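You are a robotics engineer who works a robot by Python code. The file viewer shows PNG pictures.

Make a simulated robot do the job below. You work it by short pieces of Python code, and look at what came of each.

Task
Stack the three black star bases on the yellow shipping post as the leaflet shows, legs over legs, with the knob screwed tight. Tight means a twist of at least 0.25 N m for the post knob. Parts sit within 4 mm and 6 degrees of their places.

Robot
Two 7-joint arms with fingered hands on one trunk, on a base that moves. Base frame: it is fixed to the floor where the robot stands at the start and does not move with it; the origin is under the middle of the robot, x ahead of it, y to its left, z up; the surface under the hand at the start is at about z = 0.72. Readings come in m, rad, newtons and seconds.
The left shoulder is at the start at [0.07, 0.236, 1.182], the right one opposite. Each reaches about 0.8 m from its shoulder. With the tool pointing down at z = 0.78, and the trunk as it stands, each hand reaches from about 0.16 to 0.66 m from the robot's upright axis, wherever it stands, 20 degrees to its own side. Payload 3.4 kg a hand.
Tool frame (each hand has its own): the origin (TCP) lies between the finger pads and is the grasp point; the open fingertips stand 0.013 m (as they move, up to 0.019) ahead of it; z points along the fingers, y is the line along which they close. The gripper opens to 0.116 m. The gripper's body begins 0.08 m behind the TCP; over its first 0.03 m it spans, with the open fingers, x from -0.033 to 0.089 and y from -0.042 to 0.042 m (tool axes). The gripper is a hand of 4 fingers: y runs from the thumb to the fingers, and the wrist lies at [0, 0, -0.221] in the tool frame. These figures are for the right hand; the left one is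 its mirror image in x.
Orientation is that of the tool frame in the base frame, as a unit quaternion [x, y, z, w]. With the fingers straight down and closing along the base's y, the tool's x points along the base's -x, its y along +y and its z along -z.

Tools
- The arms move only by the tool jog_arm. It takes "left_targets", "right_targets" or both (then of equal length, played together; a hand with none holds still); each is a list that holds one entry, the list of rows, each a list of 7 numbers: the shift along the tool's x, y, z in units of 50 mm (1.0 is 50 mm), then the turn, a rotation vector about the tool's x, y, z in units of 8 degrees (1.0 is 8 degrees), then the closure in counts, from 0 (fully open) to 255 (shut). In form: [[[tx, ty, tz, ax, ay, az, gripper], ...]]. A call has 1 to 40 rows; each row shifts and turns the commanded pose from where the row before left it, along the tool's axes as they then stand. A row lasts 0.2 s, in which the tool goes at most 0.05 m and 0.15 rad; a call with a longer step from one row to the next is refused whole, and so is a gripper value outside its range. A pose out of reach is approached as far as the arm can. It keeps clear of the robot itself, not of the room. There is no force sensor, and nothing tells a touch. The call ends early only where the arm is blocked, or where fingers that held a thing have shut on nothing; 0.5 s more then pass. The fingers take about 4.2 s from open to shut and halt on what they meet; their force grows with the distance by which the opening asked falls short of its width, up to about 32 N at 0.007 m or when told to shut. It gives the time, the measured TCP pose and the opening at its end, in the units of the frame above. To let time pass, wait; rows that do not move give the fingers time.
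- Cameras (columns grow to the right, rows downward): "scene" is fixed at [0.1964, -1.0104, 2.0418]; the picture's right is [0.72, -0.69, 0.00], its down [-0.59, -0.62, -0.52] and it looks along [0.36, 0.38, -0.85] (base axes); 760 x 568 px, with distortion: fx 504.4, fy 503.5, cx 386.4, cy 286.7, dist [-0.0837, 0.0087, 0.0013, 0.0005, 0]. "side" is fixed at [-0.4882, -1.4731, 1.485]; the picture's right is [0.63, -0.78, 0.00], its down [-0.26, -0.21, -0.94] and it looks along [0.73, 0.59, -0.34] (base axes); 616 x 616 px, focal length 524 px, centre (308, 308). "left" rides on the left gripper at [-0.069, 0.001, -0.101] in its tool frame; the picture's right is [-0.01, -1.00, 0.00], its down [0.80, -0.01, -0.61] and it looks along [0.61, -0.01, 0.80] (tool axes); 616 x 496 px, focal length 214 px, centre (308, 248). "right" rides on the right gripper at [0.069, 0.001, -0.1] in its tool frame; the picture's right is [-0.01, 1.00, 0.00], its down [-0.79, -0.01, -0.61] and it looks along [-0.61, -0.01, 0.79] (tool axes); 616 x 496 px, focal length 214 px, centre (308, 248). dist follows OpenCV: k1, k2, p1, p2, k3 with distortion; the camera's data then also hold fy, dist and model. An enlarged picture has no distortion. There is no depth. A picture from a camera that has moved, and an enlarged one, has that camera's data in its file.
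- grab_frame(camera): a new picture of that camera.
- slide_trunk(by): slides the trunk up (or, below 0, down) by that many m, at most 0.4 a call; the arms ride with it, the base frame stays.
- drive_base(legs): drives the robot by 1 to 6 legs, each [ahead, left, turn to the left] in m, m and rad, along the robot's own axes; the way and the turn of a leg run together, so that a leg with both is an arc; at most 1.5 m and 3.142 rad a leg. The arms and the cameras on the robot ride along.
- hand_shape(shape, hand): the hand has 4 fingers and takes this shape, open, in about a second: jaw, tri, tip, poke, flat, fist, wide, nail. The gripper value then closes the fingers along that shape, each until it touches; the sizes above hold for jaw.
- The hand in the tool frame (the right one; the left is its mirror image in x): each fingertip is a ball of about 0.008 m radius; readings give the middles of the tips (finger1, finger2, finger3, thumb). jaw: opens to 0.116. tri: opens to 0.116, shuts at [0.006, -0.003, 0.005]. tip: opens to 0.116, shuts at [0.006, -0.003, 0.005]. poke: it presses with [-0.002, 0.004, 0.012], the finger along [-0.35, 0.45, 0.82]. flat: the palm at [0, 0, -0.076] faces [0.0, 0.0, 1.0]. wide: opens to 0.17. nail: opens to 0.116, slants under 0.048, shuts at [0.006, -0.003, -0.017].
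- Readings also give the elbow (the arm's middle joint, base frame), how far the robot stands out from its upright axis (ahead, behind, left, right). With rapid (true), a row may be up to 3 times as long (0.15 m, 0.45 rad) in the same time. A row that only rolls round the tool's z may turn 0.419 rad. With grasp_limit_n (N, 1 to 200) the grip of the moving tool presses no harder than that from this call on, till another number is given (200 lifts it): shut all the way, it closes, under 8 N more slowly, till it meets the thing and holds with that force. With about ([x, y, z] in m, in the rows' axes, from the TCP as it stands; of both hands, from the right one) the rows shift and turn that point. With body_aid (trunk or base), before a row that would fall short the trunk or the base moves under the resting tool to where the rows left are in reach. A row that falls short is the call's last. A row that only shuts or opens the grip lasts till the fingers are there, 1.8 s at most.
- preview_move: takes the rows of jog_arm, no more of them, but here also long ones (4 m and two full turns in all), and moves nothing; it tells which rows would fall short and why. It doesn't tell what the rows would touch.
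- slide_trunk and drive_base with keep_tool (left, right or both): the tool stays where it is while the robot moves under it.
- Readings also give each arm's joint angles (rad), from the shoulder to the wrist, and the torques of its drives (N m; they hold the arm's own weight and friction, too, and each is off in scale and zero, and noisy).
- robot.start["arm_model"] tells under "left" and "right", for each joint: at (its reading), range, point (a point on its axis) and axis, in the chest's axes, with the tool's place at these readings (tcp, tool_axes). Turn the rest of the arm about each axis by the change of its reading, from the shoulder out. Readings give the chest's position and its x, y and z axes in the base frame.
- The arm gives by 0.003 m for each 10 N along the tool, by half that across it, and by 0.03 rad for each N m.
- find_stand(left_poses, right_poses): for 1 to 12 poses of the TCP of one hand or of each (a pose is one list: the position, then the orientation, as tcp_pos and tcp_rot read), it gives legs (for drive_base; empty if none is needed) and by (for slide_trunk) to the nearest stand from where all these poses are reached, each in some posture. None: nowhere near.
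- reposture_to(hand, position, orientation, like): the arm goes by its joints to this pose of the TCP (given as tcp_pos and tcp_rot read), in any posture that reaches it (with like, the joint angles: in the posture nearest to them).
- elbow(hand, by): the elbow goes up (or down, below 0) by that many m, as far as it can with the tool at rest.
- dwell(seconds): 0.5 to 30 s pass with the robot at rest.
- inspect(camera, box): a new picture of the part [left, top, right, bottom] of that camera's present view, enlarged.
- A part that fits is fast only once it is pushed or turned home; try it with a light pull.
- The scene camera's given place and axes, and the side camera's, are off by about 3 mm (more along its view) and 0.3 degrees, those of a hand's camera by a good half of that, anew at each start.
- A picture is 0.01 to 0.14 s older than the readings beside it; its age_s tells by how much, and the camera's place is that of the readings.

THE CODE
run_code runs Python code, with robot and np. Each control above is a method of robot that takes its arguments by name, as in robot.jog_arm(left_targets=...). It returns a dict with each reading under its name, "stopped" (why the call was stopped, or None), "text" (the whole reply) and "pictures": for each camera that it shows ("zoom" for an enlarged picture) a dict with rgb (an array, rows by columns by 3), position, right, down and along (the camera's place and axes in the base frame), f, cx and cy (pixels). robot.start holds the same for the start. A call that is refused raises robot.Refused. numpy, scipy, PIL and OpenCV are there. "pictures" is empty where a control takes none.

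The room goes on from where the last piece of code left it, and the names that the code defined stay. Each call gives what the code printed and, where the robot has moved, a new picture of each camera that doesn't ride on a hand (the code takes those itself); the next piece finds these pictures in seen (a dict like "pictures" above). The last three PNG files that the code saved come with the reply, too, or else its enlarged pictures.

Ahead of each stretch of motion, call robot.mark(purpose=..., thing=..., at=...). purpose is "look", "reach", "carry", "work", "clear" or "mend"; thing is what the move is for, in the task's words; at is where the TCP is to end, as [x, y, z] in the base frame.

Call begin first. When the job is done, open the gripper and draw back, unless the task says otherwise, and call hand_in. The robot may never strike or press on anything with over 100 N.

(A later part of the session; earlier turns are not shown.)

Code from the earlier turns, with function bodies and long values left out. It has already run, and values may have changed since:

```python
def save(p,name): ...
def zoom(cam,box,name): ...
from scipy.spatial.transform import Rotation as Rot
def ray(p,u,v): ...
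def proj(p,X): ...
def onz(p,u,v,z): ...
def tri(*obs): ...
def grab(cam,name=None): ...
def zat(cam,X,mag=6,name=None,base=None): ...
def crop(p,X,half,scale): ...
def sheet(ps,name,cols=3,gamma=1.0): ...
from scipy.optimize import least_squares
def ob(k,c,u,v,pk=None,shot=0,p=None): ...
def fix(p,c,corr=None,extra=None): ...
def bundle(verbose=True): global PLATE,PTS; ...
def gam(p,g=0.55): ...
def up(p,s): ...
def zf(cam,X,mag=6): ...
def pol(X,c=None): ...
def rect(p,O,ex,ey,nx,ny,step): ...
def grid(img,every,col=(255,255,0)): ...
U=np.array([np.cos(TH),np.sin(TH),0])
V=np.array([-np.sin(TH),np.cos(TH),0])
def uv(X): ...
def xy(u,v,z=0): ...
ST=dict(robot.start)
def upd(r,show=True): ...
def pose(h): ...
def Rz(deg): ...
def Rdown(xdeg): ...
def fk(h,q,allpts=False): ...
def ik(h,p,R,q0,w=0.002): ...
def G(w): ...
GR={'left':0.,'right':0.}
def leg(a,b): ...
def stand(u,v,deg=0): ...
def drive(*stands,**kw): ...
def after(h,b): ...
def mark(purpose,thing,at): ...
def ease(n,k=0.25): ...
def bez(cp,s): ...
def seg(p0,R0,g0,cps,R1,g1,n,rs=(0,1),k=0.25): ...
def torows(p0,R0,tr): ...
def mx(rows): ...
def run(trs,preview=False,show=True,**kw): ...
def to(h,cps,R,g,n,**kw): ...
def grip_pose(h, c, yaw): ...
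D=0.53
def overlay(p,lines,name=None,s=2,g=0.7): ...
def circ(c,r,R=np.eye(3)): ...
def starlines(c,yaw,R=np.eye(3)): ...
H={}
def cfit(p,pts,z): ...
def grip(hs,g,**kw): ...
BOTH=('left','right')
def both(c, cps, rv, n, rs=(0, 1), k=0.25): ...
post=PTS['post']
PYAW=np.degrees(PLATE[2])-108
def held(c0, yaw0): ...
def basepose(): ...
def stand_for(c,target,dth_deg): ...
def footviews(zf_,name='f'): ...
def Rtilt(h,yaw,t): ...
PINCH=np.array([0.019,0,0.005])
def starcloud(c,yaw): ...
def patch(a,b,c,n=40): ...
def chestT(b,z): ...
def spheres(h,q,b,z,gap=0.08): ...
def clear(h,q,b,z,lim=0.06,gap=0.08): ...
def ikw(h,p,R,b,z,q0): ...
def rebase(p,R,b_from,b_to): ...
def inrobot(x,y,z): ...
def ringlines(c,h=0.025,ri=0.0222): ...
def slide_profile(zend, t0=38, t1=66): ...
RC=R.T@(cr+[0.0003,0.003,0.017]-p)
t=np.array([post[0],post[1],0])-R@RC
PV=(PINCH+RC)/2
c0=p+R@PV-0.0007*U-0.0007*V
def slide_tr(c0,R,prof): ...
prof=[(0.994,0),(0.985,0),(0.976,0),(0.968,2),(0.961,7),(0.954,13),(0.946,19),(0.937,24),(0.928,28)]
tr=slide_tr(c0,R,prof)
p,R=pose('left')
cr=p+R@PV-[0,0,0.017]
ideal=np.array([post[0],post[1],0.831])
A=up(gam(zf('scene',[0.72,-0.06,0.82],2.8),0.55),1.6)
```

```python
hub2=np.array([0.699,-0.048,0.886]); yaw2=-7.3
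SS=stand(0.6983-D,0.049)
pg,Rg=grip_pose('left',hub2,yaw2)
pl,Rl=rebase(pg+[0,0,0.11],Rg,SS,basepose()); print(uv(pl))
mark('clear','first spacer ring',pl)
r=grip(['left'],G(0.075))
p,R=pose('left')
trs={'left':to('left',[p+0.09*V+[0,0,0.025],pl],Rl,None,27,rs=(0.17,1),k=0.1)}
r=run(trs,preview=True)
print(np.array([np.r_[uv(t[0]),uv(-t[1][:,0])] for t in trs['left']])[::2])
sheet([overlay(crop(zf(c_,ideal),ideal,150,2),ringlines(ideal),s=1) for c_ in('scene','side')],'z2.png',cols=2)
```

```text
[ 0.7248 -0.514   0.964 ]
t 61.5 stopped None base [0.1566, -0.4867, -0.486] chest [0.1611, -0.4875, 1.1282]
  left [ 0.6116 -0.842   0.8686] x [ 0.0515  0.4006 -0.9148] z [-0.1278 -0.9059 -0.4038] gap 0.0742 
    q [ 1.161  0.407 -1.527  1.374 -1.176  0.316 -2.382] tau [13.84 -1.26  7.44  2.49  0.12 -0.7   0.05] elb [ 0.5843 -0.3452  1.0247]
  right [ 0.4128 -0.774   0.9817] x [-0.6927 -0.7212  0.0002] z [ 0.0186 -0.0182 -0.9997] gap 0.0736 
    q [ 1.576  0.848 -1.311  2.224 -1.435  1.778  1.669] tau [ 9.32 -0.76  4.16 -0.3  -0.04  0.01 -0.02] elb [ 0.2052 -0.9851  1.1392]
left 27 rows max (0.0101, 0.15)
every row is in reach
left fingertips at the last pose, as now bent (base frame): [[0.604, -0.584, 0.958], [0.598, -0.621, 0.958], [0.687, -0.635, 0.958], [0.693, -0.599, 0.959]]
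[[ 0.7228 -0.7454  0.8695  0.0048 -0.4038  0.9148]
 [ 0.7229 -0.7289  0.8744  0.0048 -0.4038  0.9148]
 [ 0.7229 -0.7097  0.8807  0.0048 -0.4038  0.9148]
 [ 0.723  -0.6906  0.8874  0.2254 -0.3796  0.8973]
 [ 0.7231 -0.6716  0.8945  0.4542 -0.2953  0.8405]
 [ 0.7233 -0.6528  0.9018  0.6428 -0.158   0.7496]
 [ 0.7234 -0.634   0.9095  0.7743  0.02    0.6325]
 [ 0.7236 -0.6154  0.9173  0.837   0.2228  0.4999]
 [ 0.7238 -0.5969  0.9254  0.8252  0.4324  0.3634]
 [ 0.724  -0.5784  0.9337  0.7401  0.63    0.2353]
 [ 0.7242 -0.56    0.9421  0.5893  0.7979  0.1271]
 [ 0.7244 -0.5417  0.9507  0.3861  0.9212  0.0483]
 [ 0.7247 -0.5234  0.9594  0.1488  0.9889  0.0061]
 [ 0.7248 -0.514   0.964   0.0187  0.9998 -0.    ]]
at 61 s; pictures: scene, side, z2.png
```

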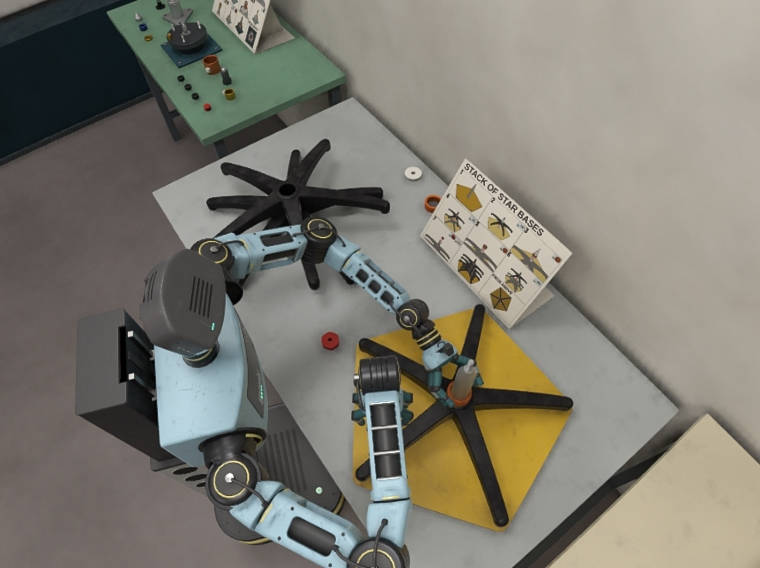

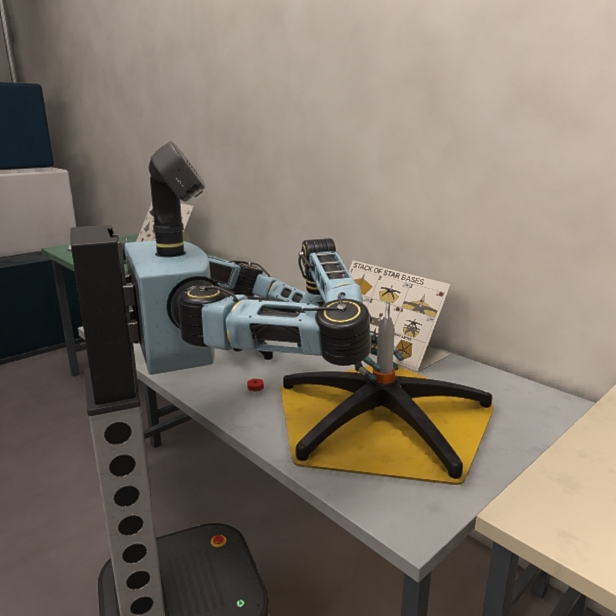

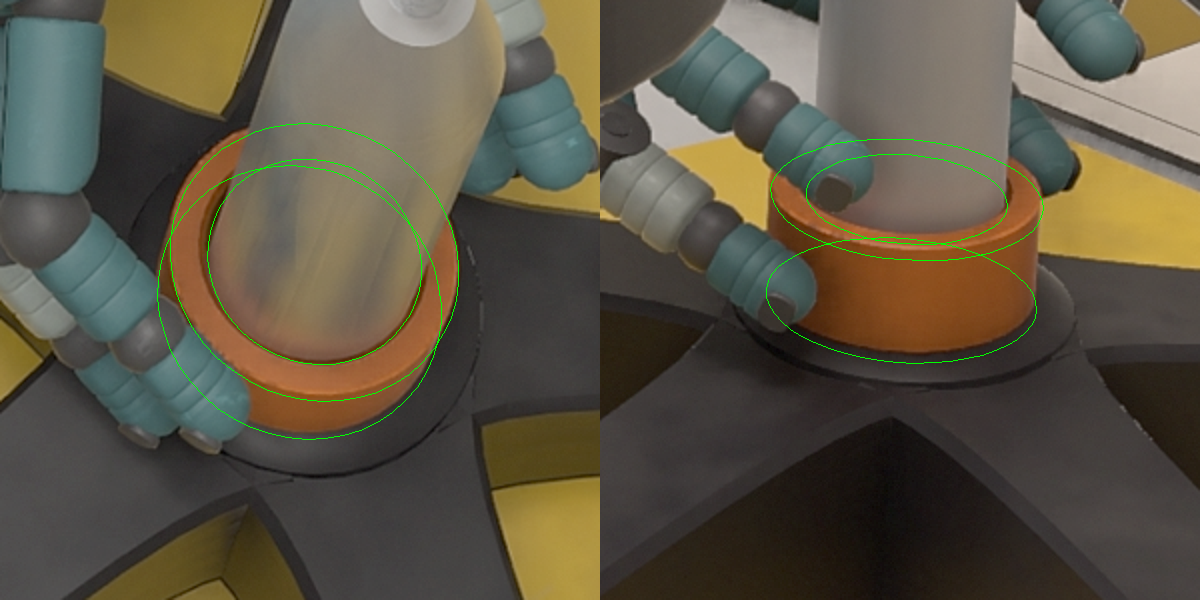

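```python
p,R=pose('left'); p1=p+0.07*V+[0,0,0.02]
tr=[(p+(p1-p)*s,R,GR['left']) for s in(0.15,0.45,0.78,1.0)]+seg(p1,R,GR['left'],[pl],Rl,GR['left'],23,k=0.03)
r=run({'left':tr},grasp_limit_n=200)
mark('reach','second star base',grip_pose('right',hub2,yaw2)[0])
r=drive(SS)
trs={}
for h in BOTH:
    p,R=grip_pose(h,hub2,yaw2)
    trs[h]=to(h,[p+[0,0,0.10],p+[0,0,0.05]],R,G(0.075),8)
r=run(trs)
for h in BOTH:
    H[h]=overlay(fix(grab(h),h),starlines(hub2,yaw2),None,s=1.3)
sheet([H['left'],H['right']],'z1.png',cols=2)
sheet([overlay(crop(zf(c_,ideal),ideal,120,3),ringlines(ideal),s=1) for c_ in('scene','side')],'z2.png',cols=2)
```

```text
left 27 rows max (0.024, 0.137)
t 67.5 stopped None base [0.1566, -0.4867, -0.486] chest [0.162, -0.4857, 1.1292]
  left [ 0.6452 -0.6105  0.9628] x [-0.1607 -0.987   0.0011] z [ 0.0041 -0.0018 -1.    ] gap 0.0742 
    q [ 2.079  0.515 -2.04   1.642  1.997 -1.353 -1.841] tau [12.03 -0.91  6.73 -2.04 -0.09 -0.07 -0.05] elb [ 0.5831 -0.3089  1.2374]
  right [ 0.4127 -0.7738  0.9817] x [-0.6927 -0.7212  0.001 ] z [ 0.0194 -0.02   -0.9996] gap 0.0736 
    q [ 1.578  0.848 -1.309  2.222 -1.433  1.78   1.669] tau [ 9.15 -0.75  4.02 -0.38 -0.04  0.01 -0.03] elb [ 0.2052 -0.9851  1.1392]
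legs [[-0.14183892132235065, 0.49469690423048784, 0.3451491806615412]] target [ 0.1735  0.0251 -0.1396]
t 70.7 stopped None base [0.1802, 0.0274, -0.145] chest [0.1845, 0.0303, 1.128]
  left [0.6821 0.0733 0.9615] x [ 0.176  -0.9844  0.0002] z [ 0.0028  0.0002 -1.    ] gap 0.0742 
    q [ 2.077  0.515 -2.04   1.642  1.997 -1.353 -1.843] tau [12.97  0.27  6.83 -1.55 -0.07 -0.19  0.03] elb [0.5238 0.3319 1.2355]
  right [ 0.5195 -0.1581  0.9818] x [-0.4121 -0.9111 -0.0009] z [ 0.0226 -0.0092 -0.9997] gap 0.0736 
    q [ 1.578  0.846 -1.311  2.222 -1.433  1.78   1.669] tau [ 9.67 -0.32  4.35  0.13  0.03 -0.05  0.02] elb [ 0.3881 -0.4267  1.1374]
left 8 rows max (0.0088, 0.002)
right 8 rows max (0.0239, 0.004)
t 72.7 stopped None base [0.1801, 0.0274, -0.145] chest [0.1845, 0.0309, 1.1293]
  left [0.6755 0.0767 0.9057] x [ 0.1859 -0.9826  0.0018] z [ 0.0044 -0.001  -1.    ] gap 0.0742 
    q [ 1.997  0.515 -2.1    1.698  1.909 -1.234 -1.782] tau [12.07 -0.89  6.91 -1.59 -0.03 -0.09 -0.03] elb [0.5325 0.3335 1.2188]
  right [ 0.6458 -0.1603  0.9034] x [-0.4252 -0.9051  0.004 ] z [-0.0061 -0.0015 -1.    ] gap 0.0736 
    q [ 1.459  0.614 -1.438  1.672 -1.655  1.651  1.344] tau [11.61 -0.4   4.83  1.19 -0.1  -0.06  0.03] elb [ 0.4316 -0.3798  1.1057]
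at 73 s; pictures: scene, side, z1.png, z2.png
```

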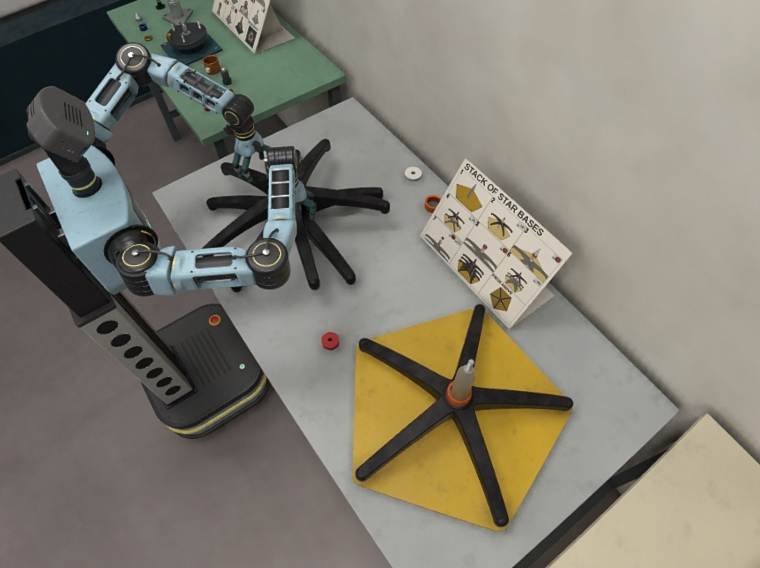

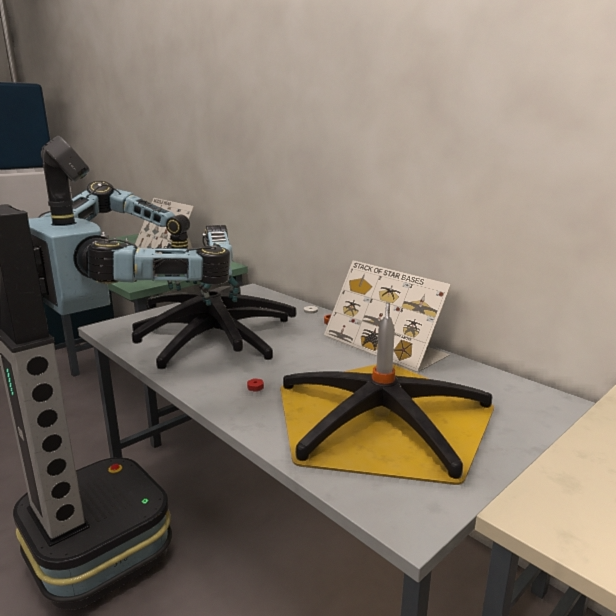

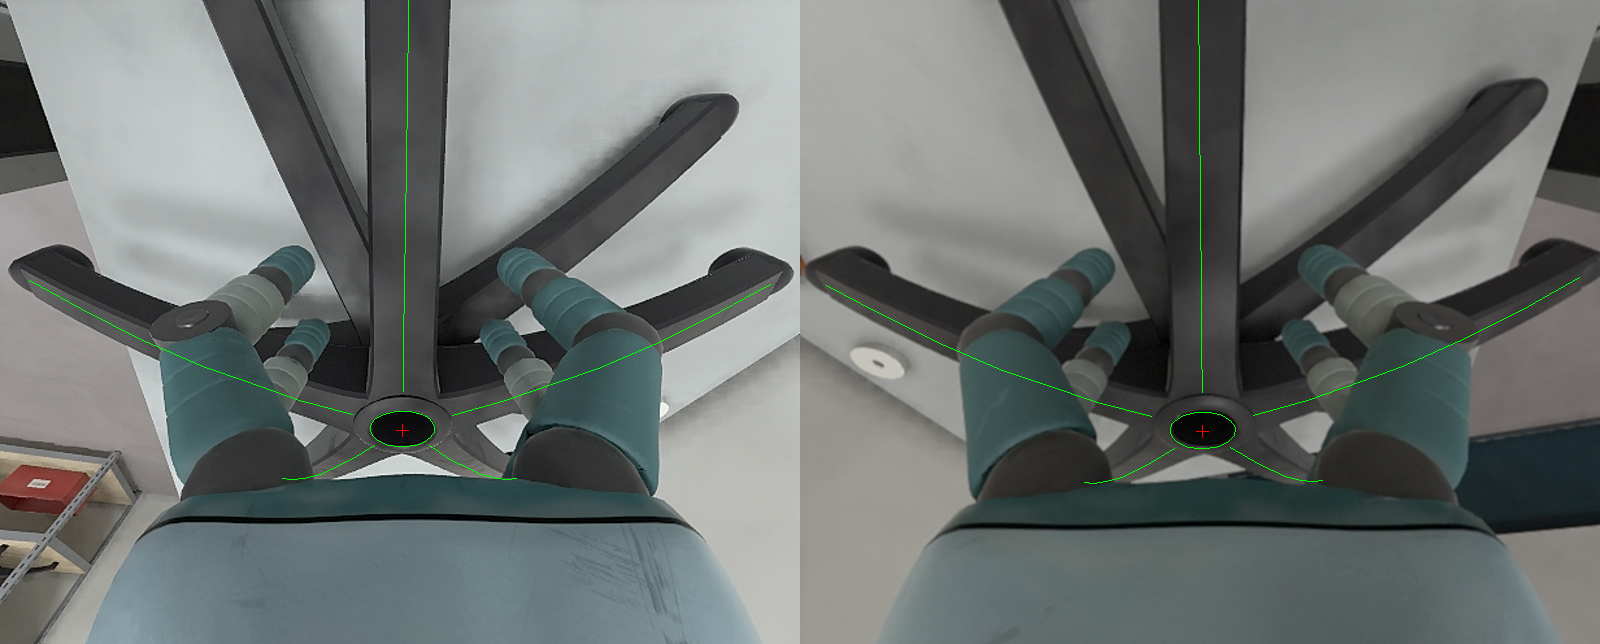

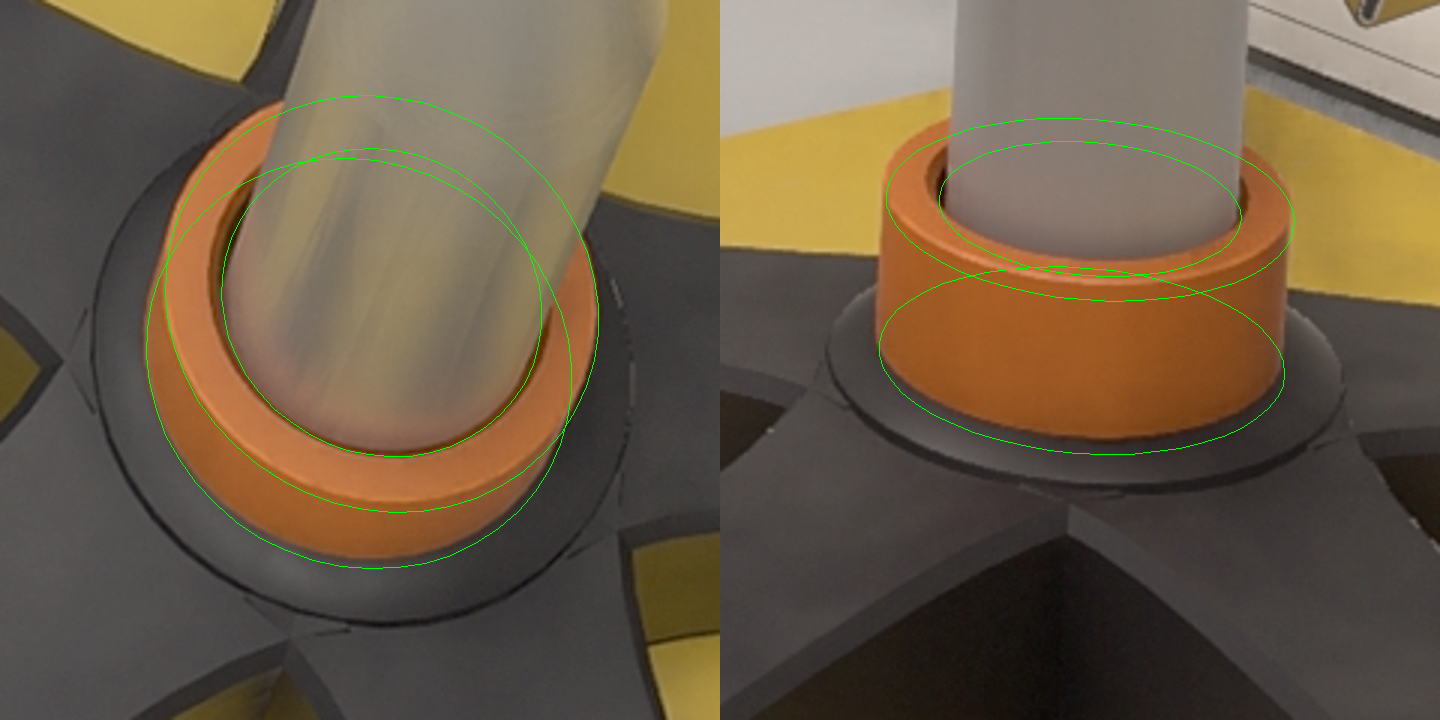

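```python
yaw2=-7.45
trs={}
for h in BOTH:
    p,R=grip_pose(h,hub2,yaw2)
    trs[h]=to(h,[p],R,G(0.056),5)
r=run(trs)
r=grip(BOTH,255,grasp_limit_n=200)
print(ST['left_fingertips'],ST['right_fingertips'])
G0={h:pose(h) for h in BOTH}
assert all(0.033<ST[h+'_finger_gap']<0.04 for h in BOTH)
mark('carry','second star base',grip_pose('right',[post[0],post[1],0.92],PYAW)[0])
r=upd(robot.slide_trunk(by=0.25))
c,yaw,n=held(hub2,yaw2); print(c,yaw,n)
q=overlay(zf('side',c-[0,0,0.08],3),starlines(c,yaw),'z2.png',s=1.8)
```

```text
left 5 rows max (0.0126, 0.001)
right 5 rows max (0.0121, 0.002)
t 74.2 stopped None base [0.1802, 0.0274, -0.145] chest [0.1843, 0.0308, 1.1289]
  left [0.6754 0.0753 0.8539] x [ 0.1859 -0.9826 -0.0013] z [ 0.0013  0.0015 -1.    ] gap 0.0564 
    q [ 1.902  0.48  -2.147  1.669  1.845 -1.141 -1.766] tau [13.38 -0.57  6.63 -0.84 -0.03 -0.12  0.02] elb [0.5424 0.3265 1.1965]
  right [ 0.6444 -0.1605  0.8552] x [-0.4357 -0.9001 -0.0002] z [ 0.0066 -0.003  -1.    ] gap 0.0559 
    q [ 1.381  0.623 -1.485  1.676 -1.737  1.555  1.353] tau [11.61 -0.02  4.79  1.55 -0.07 -0.05  0.  ] elb [ 0.4287 -0.3808  1.0846]
t 75.9 stopped None base [0.1802, 0.0274, -0.145] chest [0.1851, 0.0318, 1.1272]
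  left [0.6752 0.0756 0.8527] x [ 0.1831 -0.9831 -0.0005] z [-0.0056 -0.0005 -1.    ] gap 0.0363 
    q [ 1.899  0.482 -2.145  1.665  1.848 -1.143 -1.775] tau [12.64 -0.63  8.06 -0.71  0.4   0.07  0.  ] elb [0.541  0.3261 1.1935]
  right [ 0.645  -0.1608  0.8546] x [-0.4317 -0.902  -0.0029] z [ 0.0072 -0.0002 -1.    ] gap 0.0362 
    q [ 1.379  0.625 -1.484  1.676 -1.735  1.555  1.349] tau [11.65 -0.94  5.19  2.23  0.29 -0.24  0.07] elb [ 0.429  -0.3809  1.0831]
[[-0.0196, 0.0249, 0.0046], [0.0186, 0.0263, 0.0053], [0.0182, -0.0263, 0.0042], [-0.0183, -0.0238, 0.0044]] [[0.0183, 0.0247, 0.0038], [-0.0189, 0.0276, 0.0035], [-0.0195, -0.0254, 0.0037], [0.0184, -0.0241, 0.0041]]
t 79.8 stopped None base [0.1801, 0.0274, -0.145] chest [0.1882, 0.031, 1.3765]
  left [0.6757 0.0752 1.1025] x [ 0.1816 -0.9834 -0.0026] z [-0.0128  0.0002 -0.9999] gap 0.0363 
    q [ 1.902  0.482 -2.147  1.667  1.857 -1.145 -1.778] tau [16.97 -0.26 10.3  -1.32 -0.02  0.28  0.06] elb [0.5411 0.3255 1.444 ]
  right [ 0.6451 -0.1609  1.1045] x [-0.4342 -0.9008 -0.0004] z [-0.0038  0.0023 -1.    ] gap 0.0362 
    q [ 1.393  0.628 -1.499  1.677 -1.719  1.548  1.353] tau [15.42 -1.04  7.58  2.45  0.02 -0.34  0.06] elb [ 0.429  -0.3801  1.335 ]
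[ 0.6996 -0.0484  1.1355] -7.572509440449703 [ 0.0091 -0.0016  1.    ]
at 80 s; pictures: scene, side, z2.png
```

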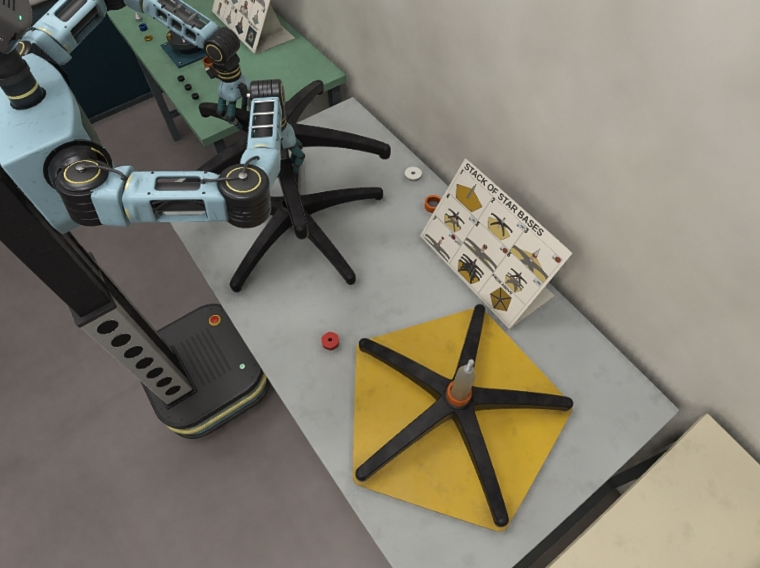

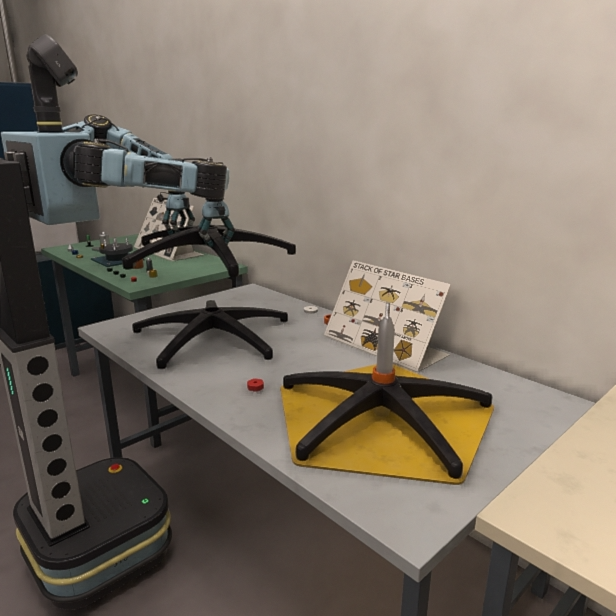

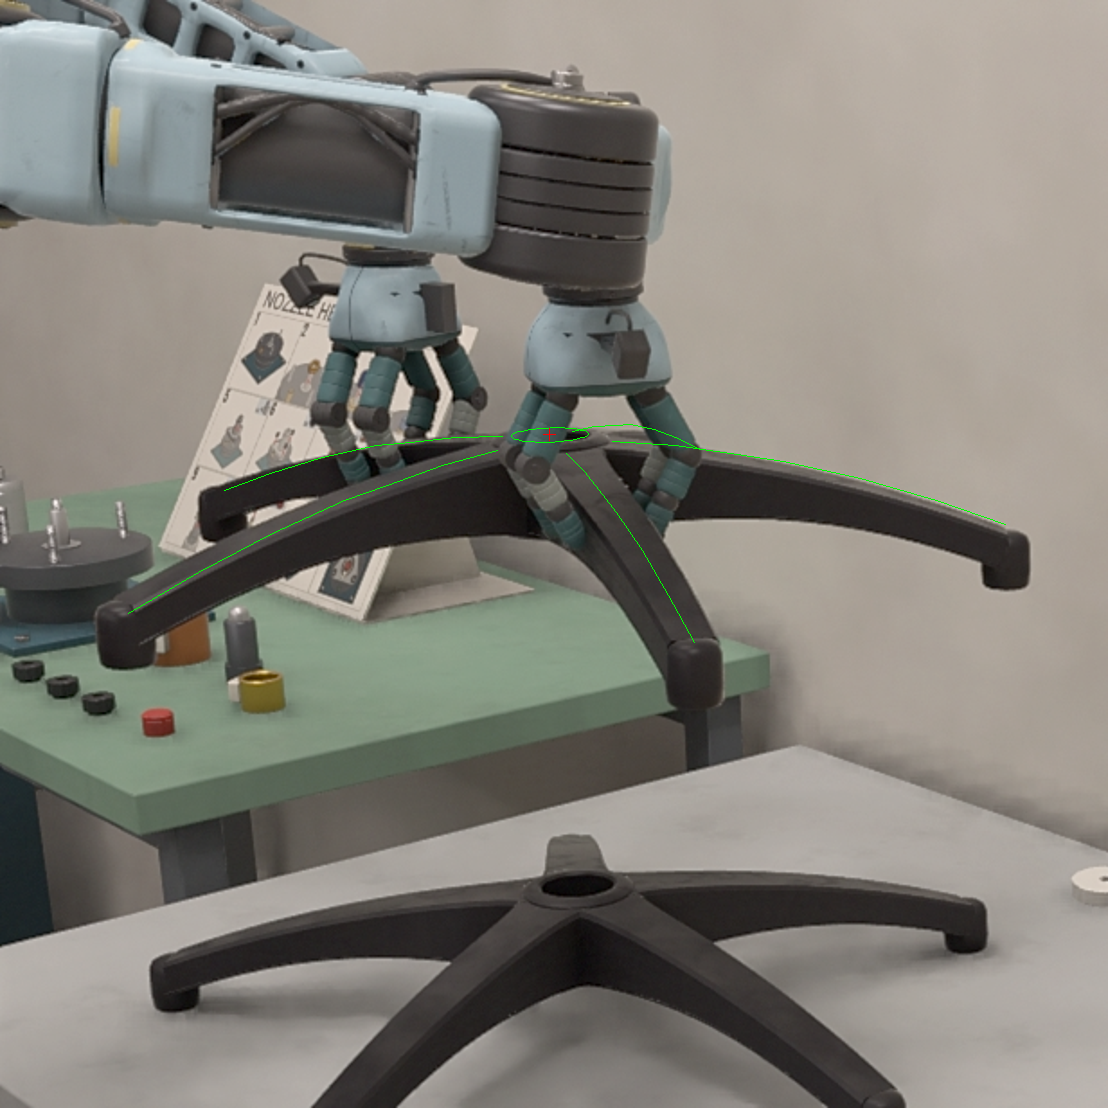

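```python
r=drive(stand_for(c,post,0.0))
c,yaw,n=held(hub2,yaw2); print(c,yaw,n,'post',post)
B2=overlay(zf('side',c-[0,0,0.05],2.2),starlines(c,yaw)+[post],'z2.png',s=2)
B1=overlay(zf('scene',c-[0,0,0.03],1.9),starlines(c,yaw)+[post],'z1.png',s=1.8)
```

```text
legs [[0.029183119774706934, -0.792255295473363, 0.0]] target [ 0.0947 -0.7608 -0.1447]
t 84.8 stopped None base [0.0948, -0.739, -0.143] chest [0.103, -0.7436, 1.3778]
  left [ 0.5914 -0.7002  1.1023] x [ 0.1831 -0.9831 -0.0054] z [-0.0131  0.0031 -0.9999] gap 0.036 
    q [ 1.904  0.482 -2.149  1.67   1.857 -1.145 -1.775] tau [16.9  -0.61 10.21 -1.06  0.02  0.38  0.  ] elb [ 0.458  -0.4469  1.4429]
  right [ 0.562  -0.9358  1.1037] x [-0.4342 -0.9008 -0.0032] z [-0.0032  0.0051 -1.    ] gap 0.0361 
    q [ 1.393  0.627 -1.499  1.676 -1.717  1.55   1.351] tau [15.16 -1.19  7.68  2.49 -0.08 -0.53  0.07] elb [ 0.3441 -1.154   1.3367]
[ 0.6159 -0.8236  1.135 ] -7.527700840538762 [ 0.0089 -0.0044  1.    ] post [ 0.6142 -0.8366  1.0478]
at 85 s; pictures: scene, side, z2.png, z1.png
```

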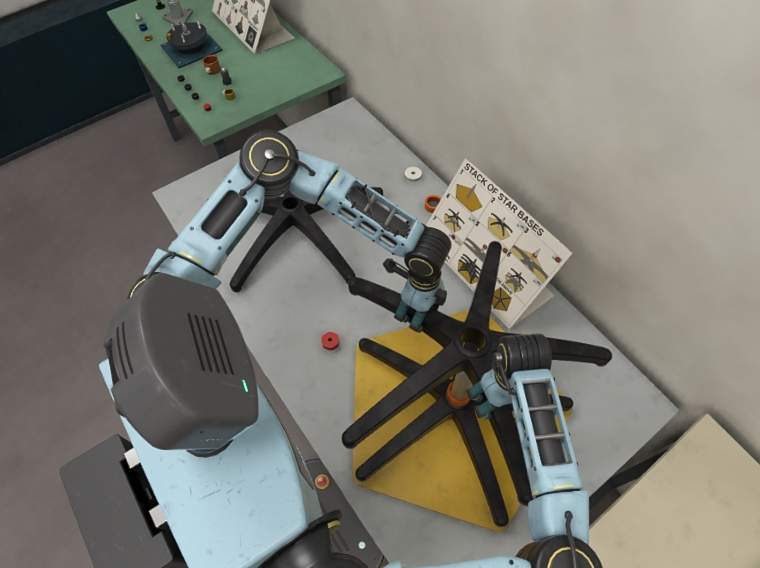

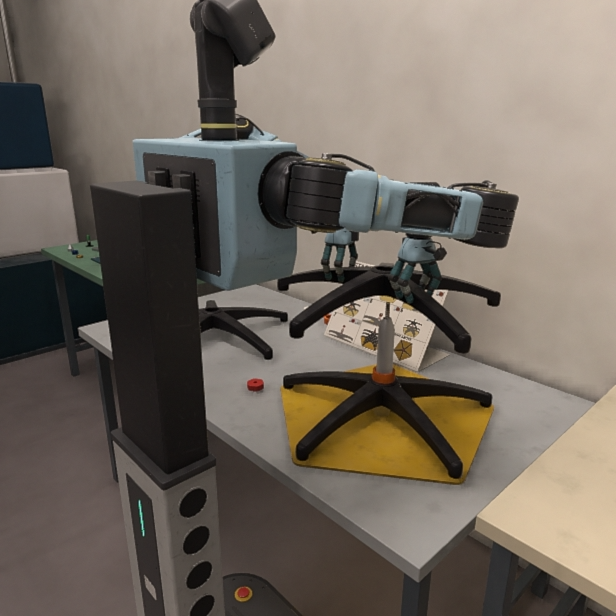

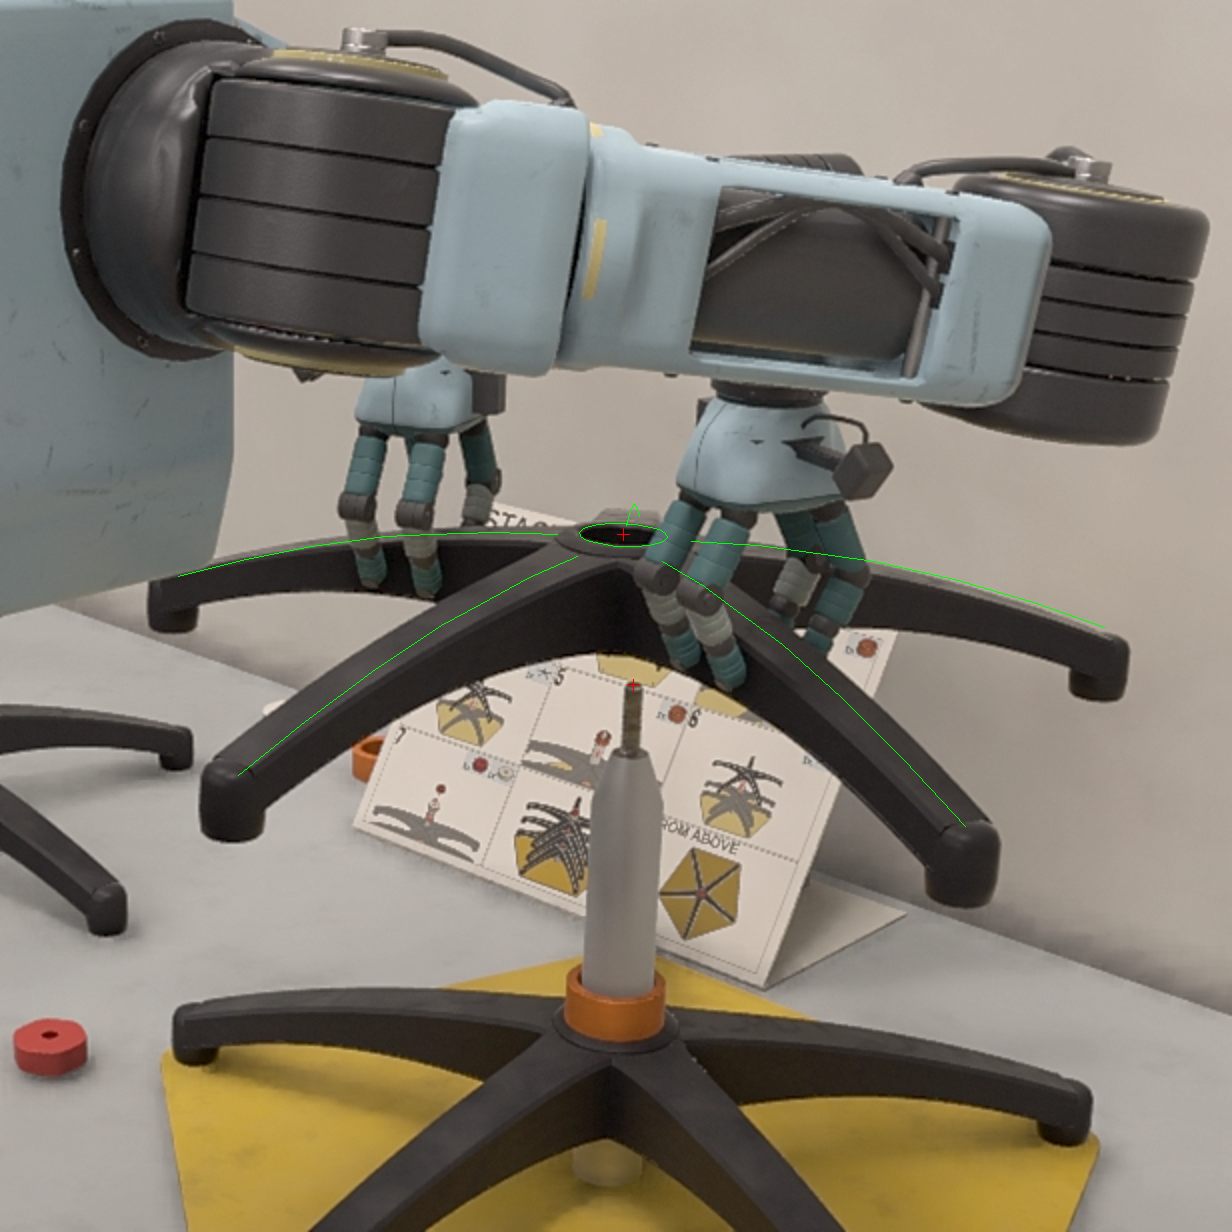

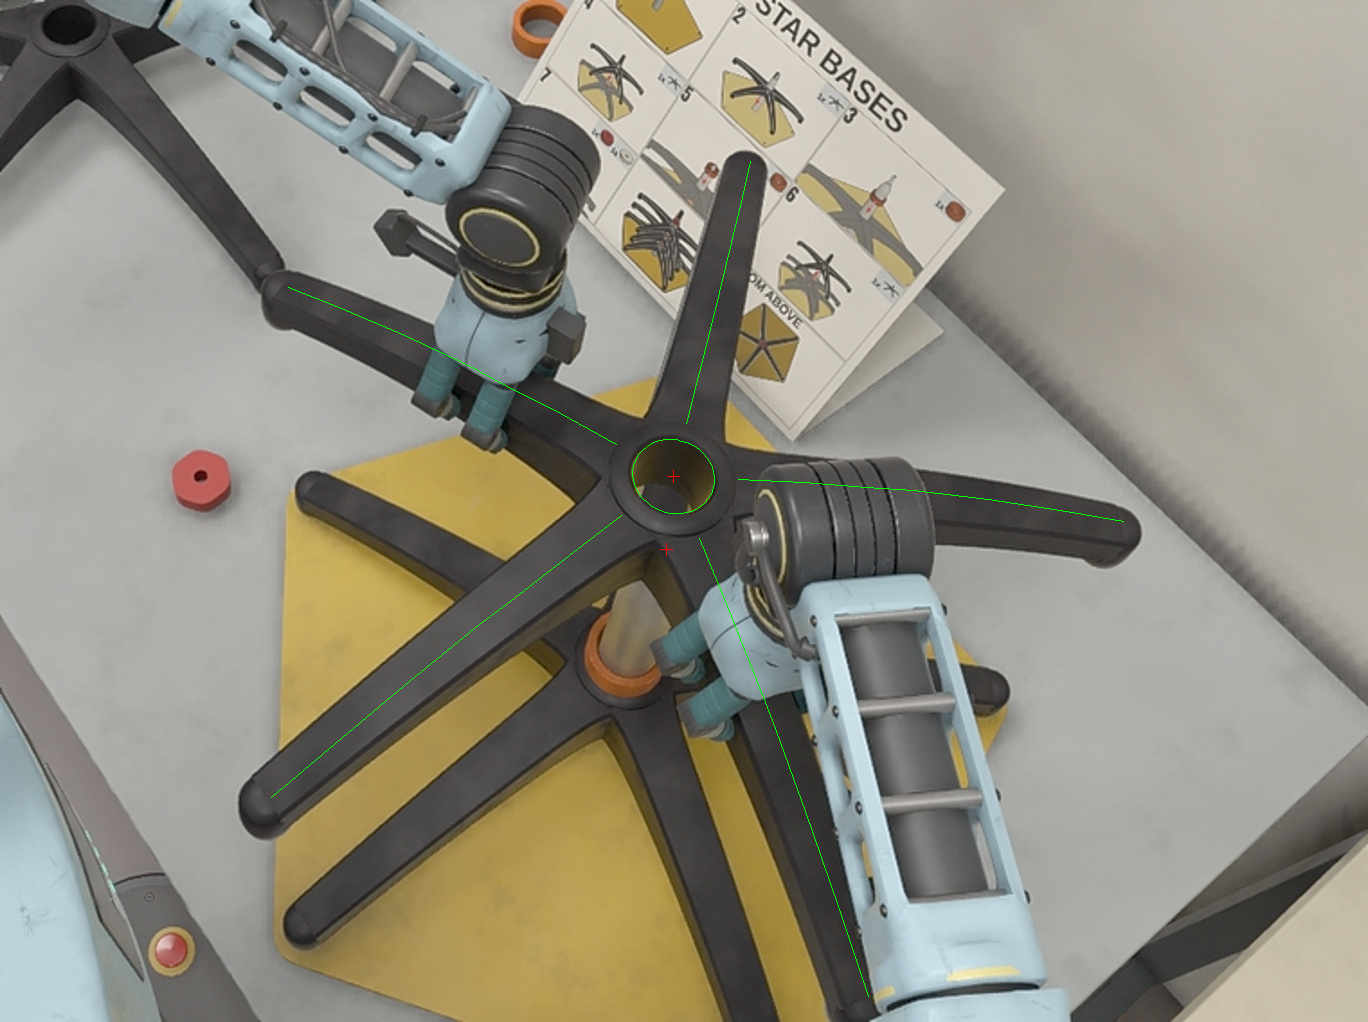

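```python
def starfit(c,yaw,obs):
    # obs: (picture, leg index or None for hub, u, v); legs: 0 back, 1 right, 2 front right, 3 front left, 4 left
    def f(x):
        R=Rot.from_rotvec([x[3],x[4],0]).as_matrix(); r=[]
        for p,k,u,v in obs:
            X=x[:3] if k is None else x[:3]+R@Rz(x[5]+180+72*k)@[0.298,0,-0.067]
            o,d=ray(p,u,v); w=X-o; r+=list((w-d*(w@d))*(2 if k is None else 1))
        return np.array(r)*1000
    s=least_squares(f,np.r_[c,0,0,yaw]); print('fit',s.x[:3],'tilt deg',np.degrees(s.x[3:5]),'yaw',s.x[5],'rms mm',np.sqrt((s.fun**2).mean()*3)); return s.x
x=starfit(c,yaw,[(B2,0,237,764),(B2,1,962,821),(B2,2,1103,633),(B2,4,174,572),(B2,None,622,535),(B1,0,264,793),(B1,4,286,286),(B1,3,746,162),(B1,2,1120,521),(B1,None,672,477)])
c=x[:3]; t=np.array([post[0],post[1],0])
r=run(both(c,[t+[0,0,c[2]-0.01],t+[0,0,c[2]-0.02],t+[0,0,c[2]-0.03],t+[0,0,1.045]],[-x[3],-x[4],np.radians(PYAW-x[5])],8,rs=(0,0.6)))
c,yaw,n=held(hub2,yaw2); print(c,yaw,n,'post',post)
ci=np.array([post[0],post[1],c[2]])
B1=overlay(zf('scene',c,6),[post,circ(ci,0.027)],'z1.png',s=1.4)
B2=overlay(zf('side',c-[0,0,0.05],2.2),starlines(ci,PYAW)+[post],'z2.png',s=2)
```

```text
fit [ 0.616  -0.8224  1.1351] tilt deg [0.1017 1.0818] yaw -7.478550035541355 rms mm 1.9307426185245005
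left 8 rows max (0.0145, 0.005)
right 8 rows max (0.0146, 0.005)
t 86.9 stopped None base [0.0948, -0.7391, -0.143] chest [0.1026, -0.7432, 1.3779]
  left [ 0.5894 -0.714   1.0119] x [ 0.1831 -0.9831  0.0026] z [-0.0026 -0.0031 -1.    ] gap 0.036 
    q [ 1.716  0.375 -2.213  1.555  1.74  -0.986 -1.724] tau [17.2  -0.68  9.36 -0.85 -0.08  0.16 -0.01] elb [ 0.4709 -0.4783  1.3994]
  right [ 0.5585 -0.9496  1.0127] x [-0.4341 -0.9008 -0.008 ] z [ 0.0123  0.003  -0.9999] gap 0.0362 
    q [ 1.246  0.628 -1.58   1.602 -1.854  1.37   1.306] tau [14.62 -1.45  7.26  2.44 -0.25 -0.44 -0.02] elb [ 0.334  -1.1555  1.2996]
[ 0.6127 -0.8373  1.0448] -7.5284649986329555 [-0.0041 -0.0003  1.    ] post [ 0.6142 -0.8366  1.0478]
at 87 s; pictures: scene, side, z1.png, z2.png
```

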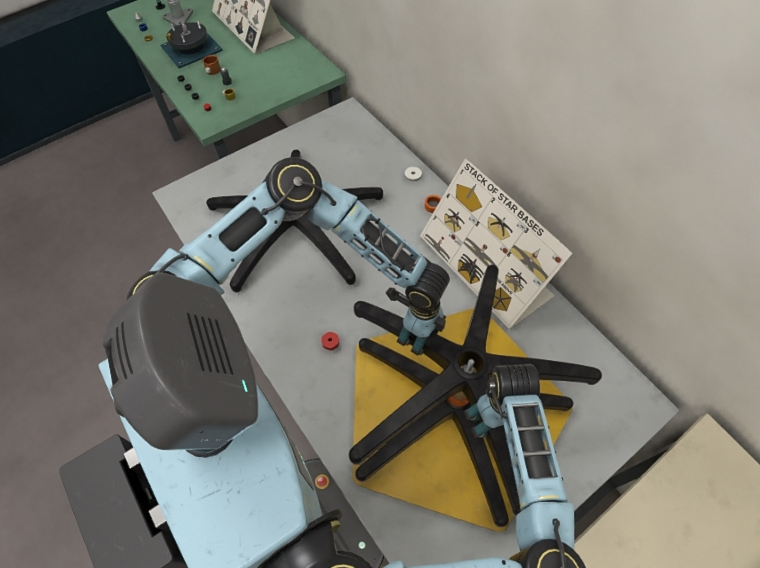

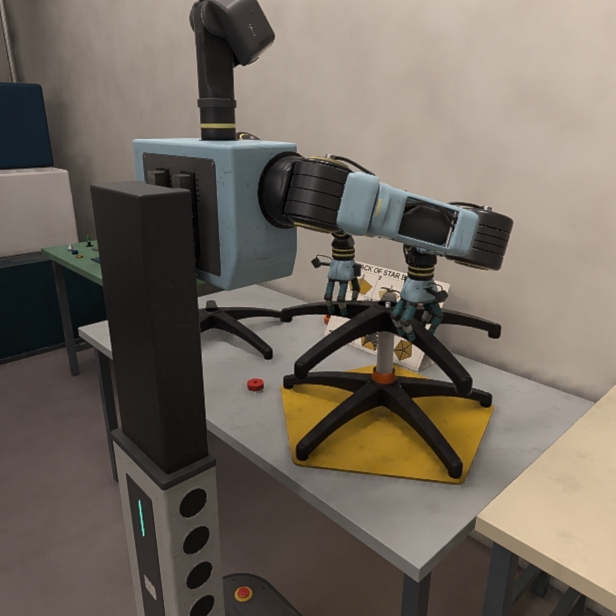

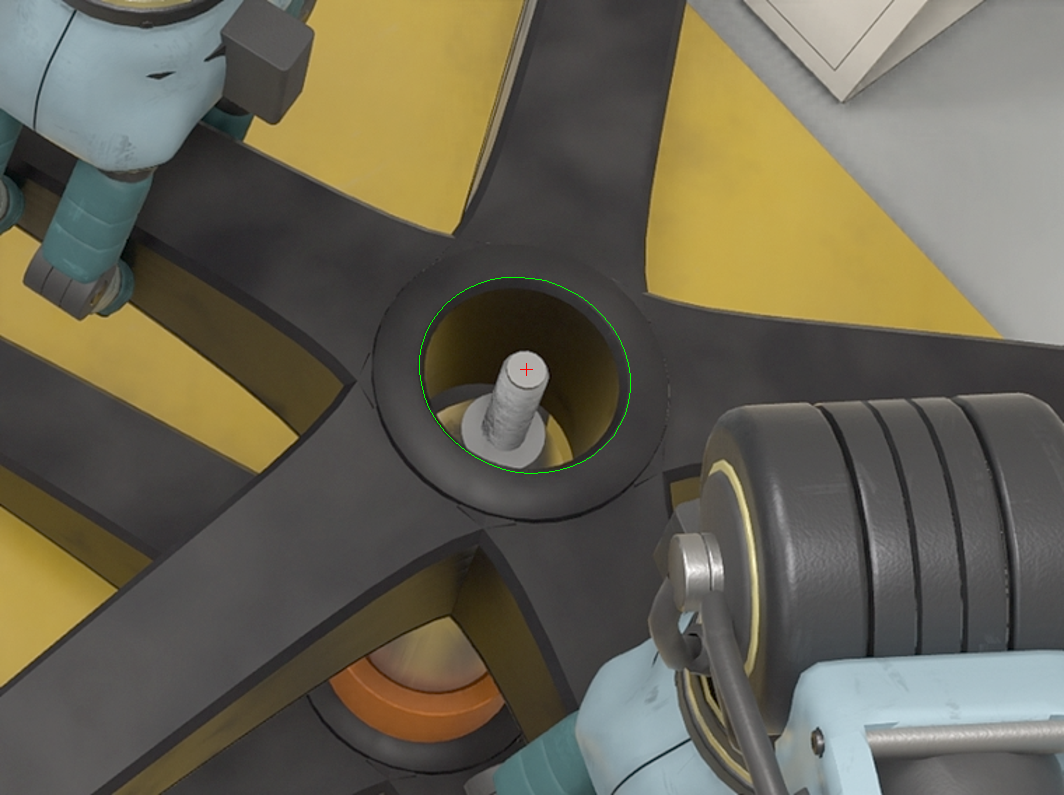

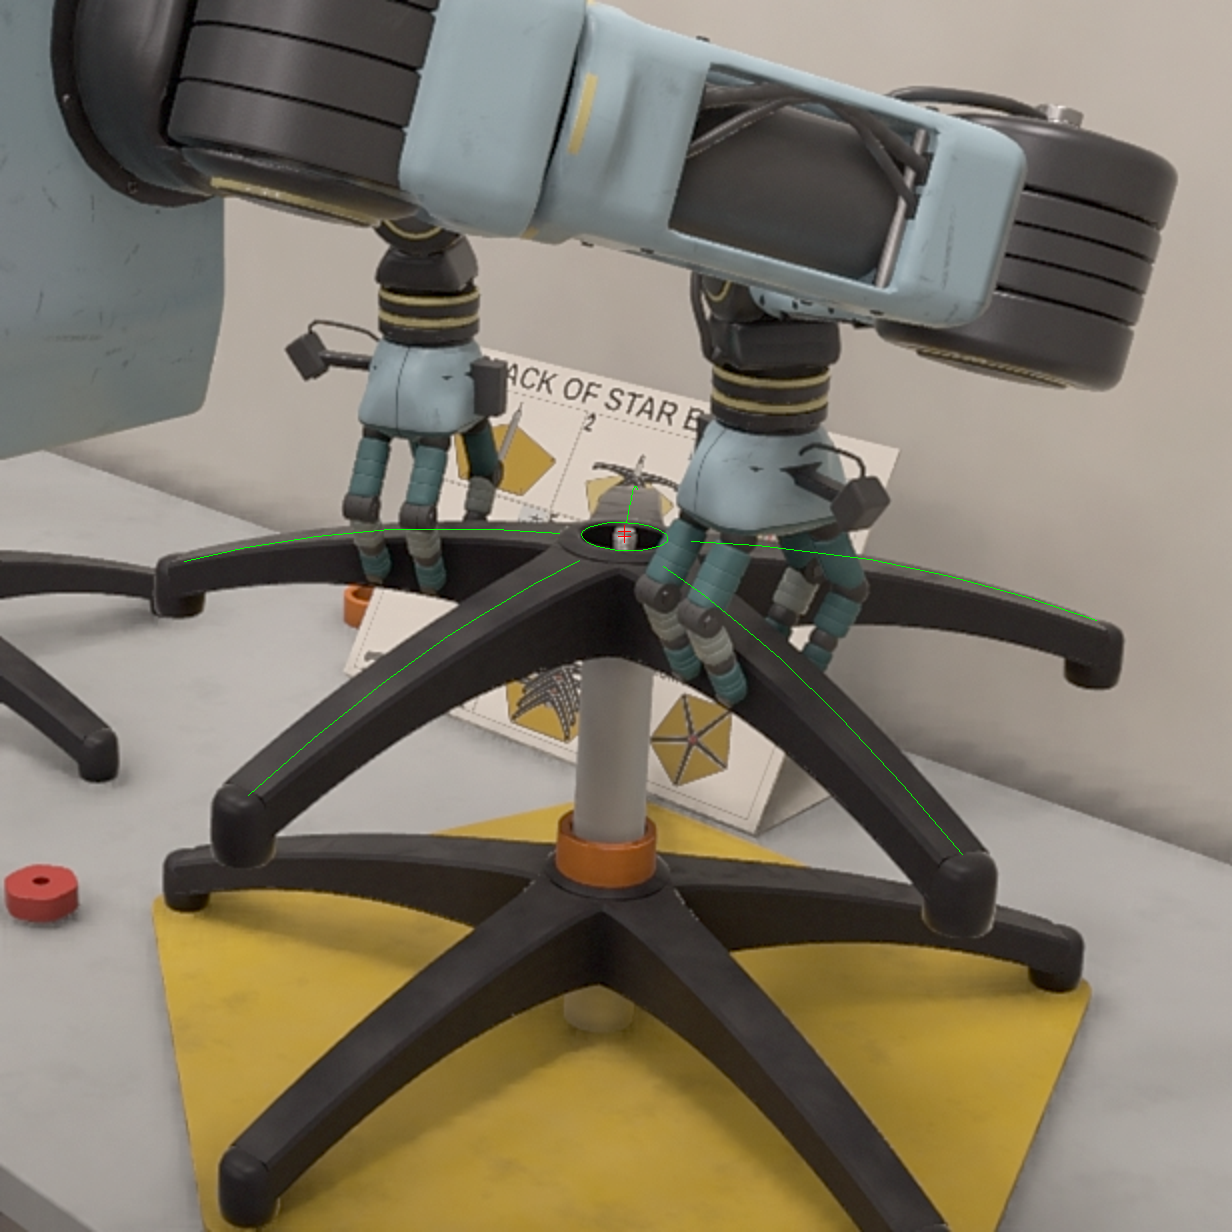

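```python
r=upd(robot.slide_trunk(by=-0.11))
c,yaw,n=held(hub2,yaw2); print(c,yaw,n)
t=np.array([post[0],post[1],0])
r=run(both(c,[t+[0,0,c[2]-0.004],t+[0,0,0.9185]],[0,0,0],5))
c,yaw,n=held(hub2,yaw2); print(c,yaw,n)
F=footviews(0.730+0.089)
B2=overlay(zf('side',c-[0,0,0.05],5),[circ(t+[0,0,0.92],0.027)],'z2.png',s=1.5)
```

```text
t 88.8 stopped None base [0.0948, -0.739, -0.143] chest [0.1012, -0.7425, 1.2663]
  left [ 0.5892 -0.7139  0.9023] x [ 0.1831 -0.9831  0.0044] z [ 0.0018 -0.0041 -1.    ] gap 0.036 
    q [ 1.707  0.384 -2.192  1.557  1.723 -1.002 -1.719] tau [16.18 -0.85  8.96 -0.92 -0.12  0.1  -0.07] elb [ 0.4708 -0.4742  1.286 ]
  right [ 0.5584 -0.9491  0.9047] x [-0.4317 -0.902  -0.008 ] z [ 0.0123  0.003  -0.9999] gap 0.0358 
    q [ 1.262  0.628 -1.592  1.602 -1.843  1.367  1.306] tau [14.57 -0.92  7.    2.2  -0.4  -0.26  0.11] elb [ 0.3362 -1.1563  1.1909]
[ 0.6125 -0.8369  0.9361] -7.449278536178213 [-0.0063  0.0002  1.    ]
left 5 rows max (0.0043, 0.0)
right 5 rows max (0.0043, 0.0)
t 90.2 stopped None base [0.0948, -0.7391, -0.143] chest [0.1004, -0.7416, 1.2661]
  left [ 0.5898 -0.7133  0.8871] x [ 0.1803 -0.9836  0.0049] z [ 0.0074 -0.0036 -1.    ] gap 0.036 
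    q [ 1.663  0.367 -2.197  1.518  1.698 -0.977 -1.726] tau [13.07 -1.15  7.06 -0.25  0.1   0.11  0.07] elb [ 0.4753 -0.4824  1.2765]
  right [ 0.5598 -0.9475  0.8881] x [-0.4341 -0.9008 -0.0065] z [ 0.0172 -0.001  -0.9999] gap 0.0358 
    q [ 1.234  0.611 -1.604  1.567 -1.866  1.333  1.297] tau [11.91 -1.49  5.02  2.31  0.22 -0.25  0.01] elb [ 0.3363 -1.1513  1.186 ]
[ 0.6133 -0.8358  0.9204] -7.608789344155819 [-0.0115  0.0019  0.9999]
at 90 s; pictures: scene, side, f_scene.png, f_side.png, z2.png
```

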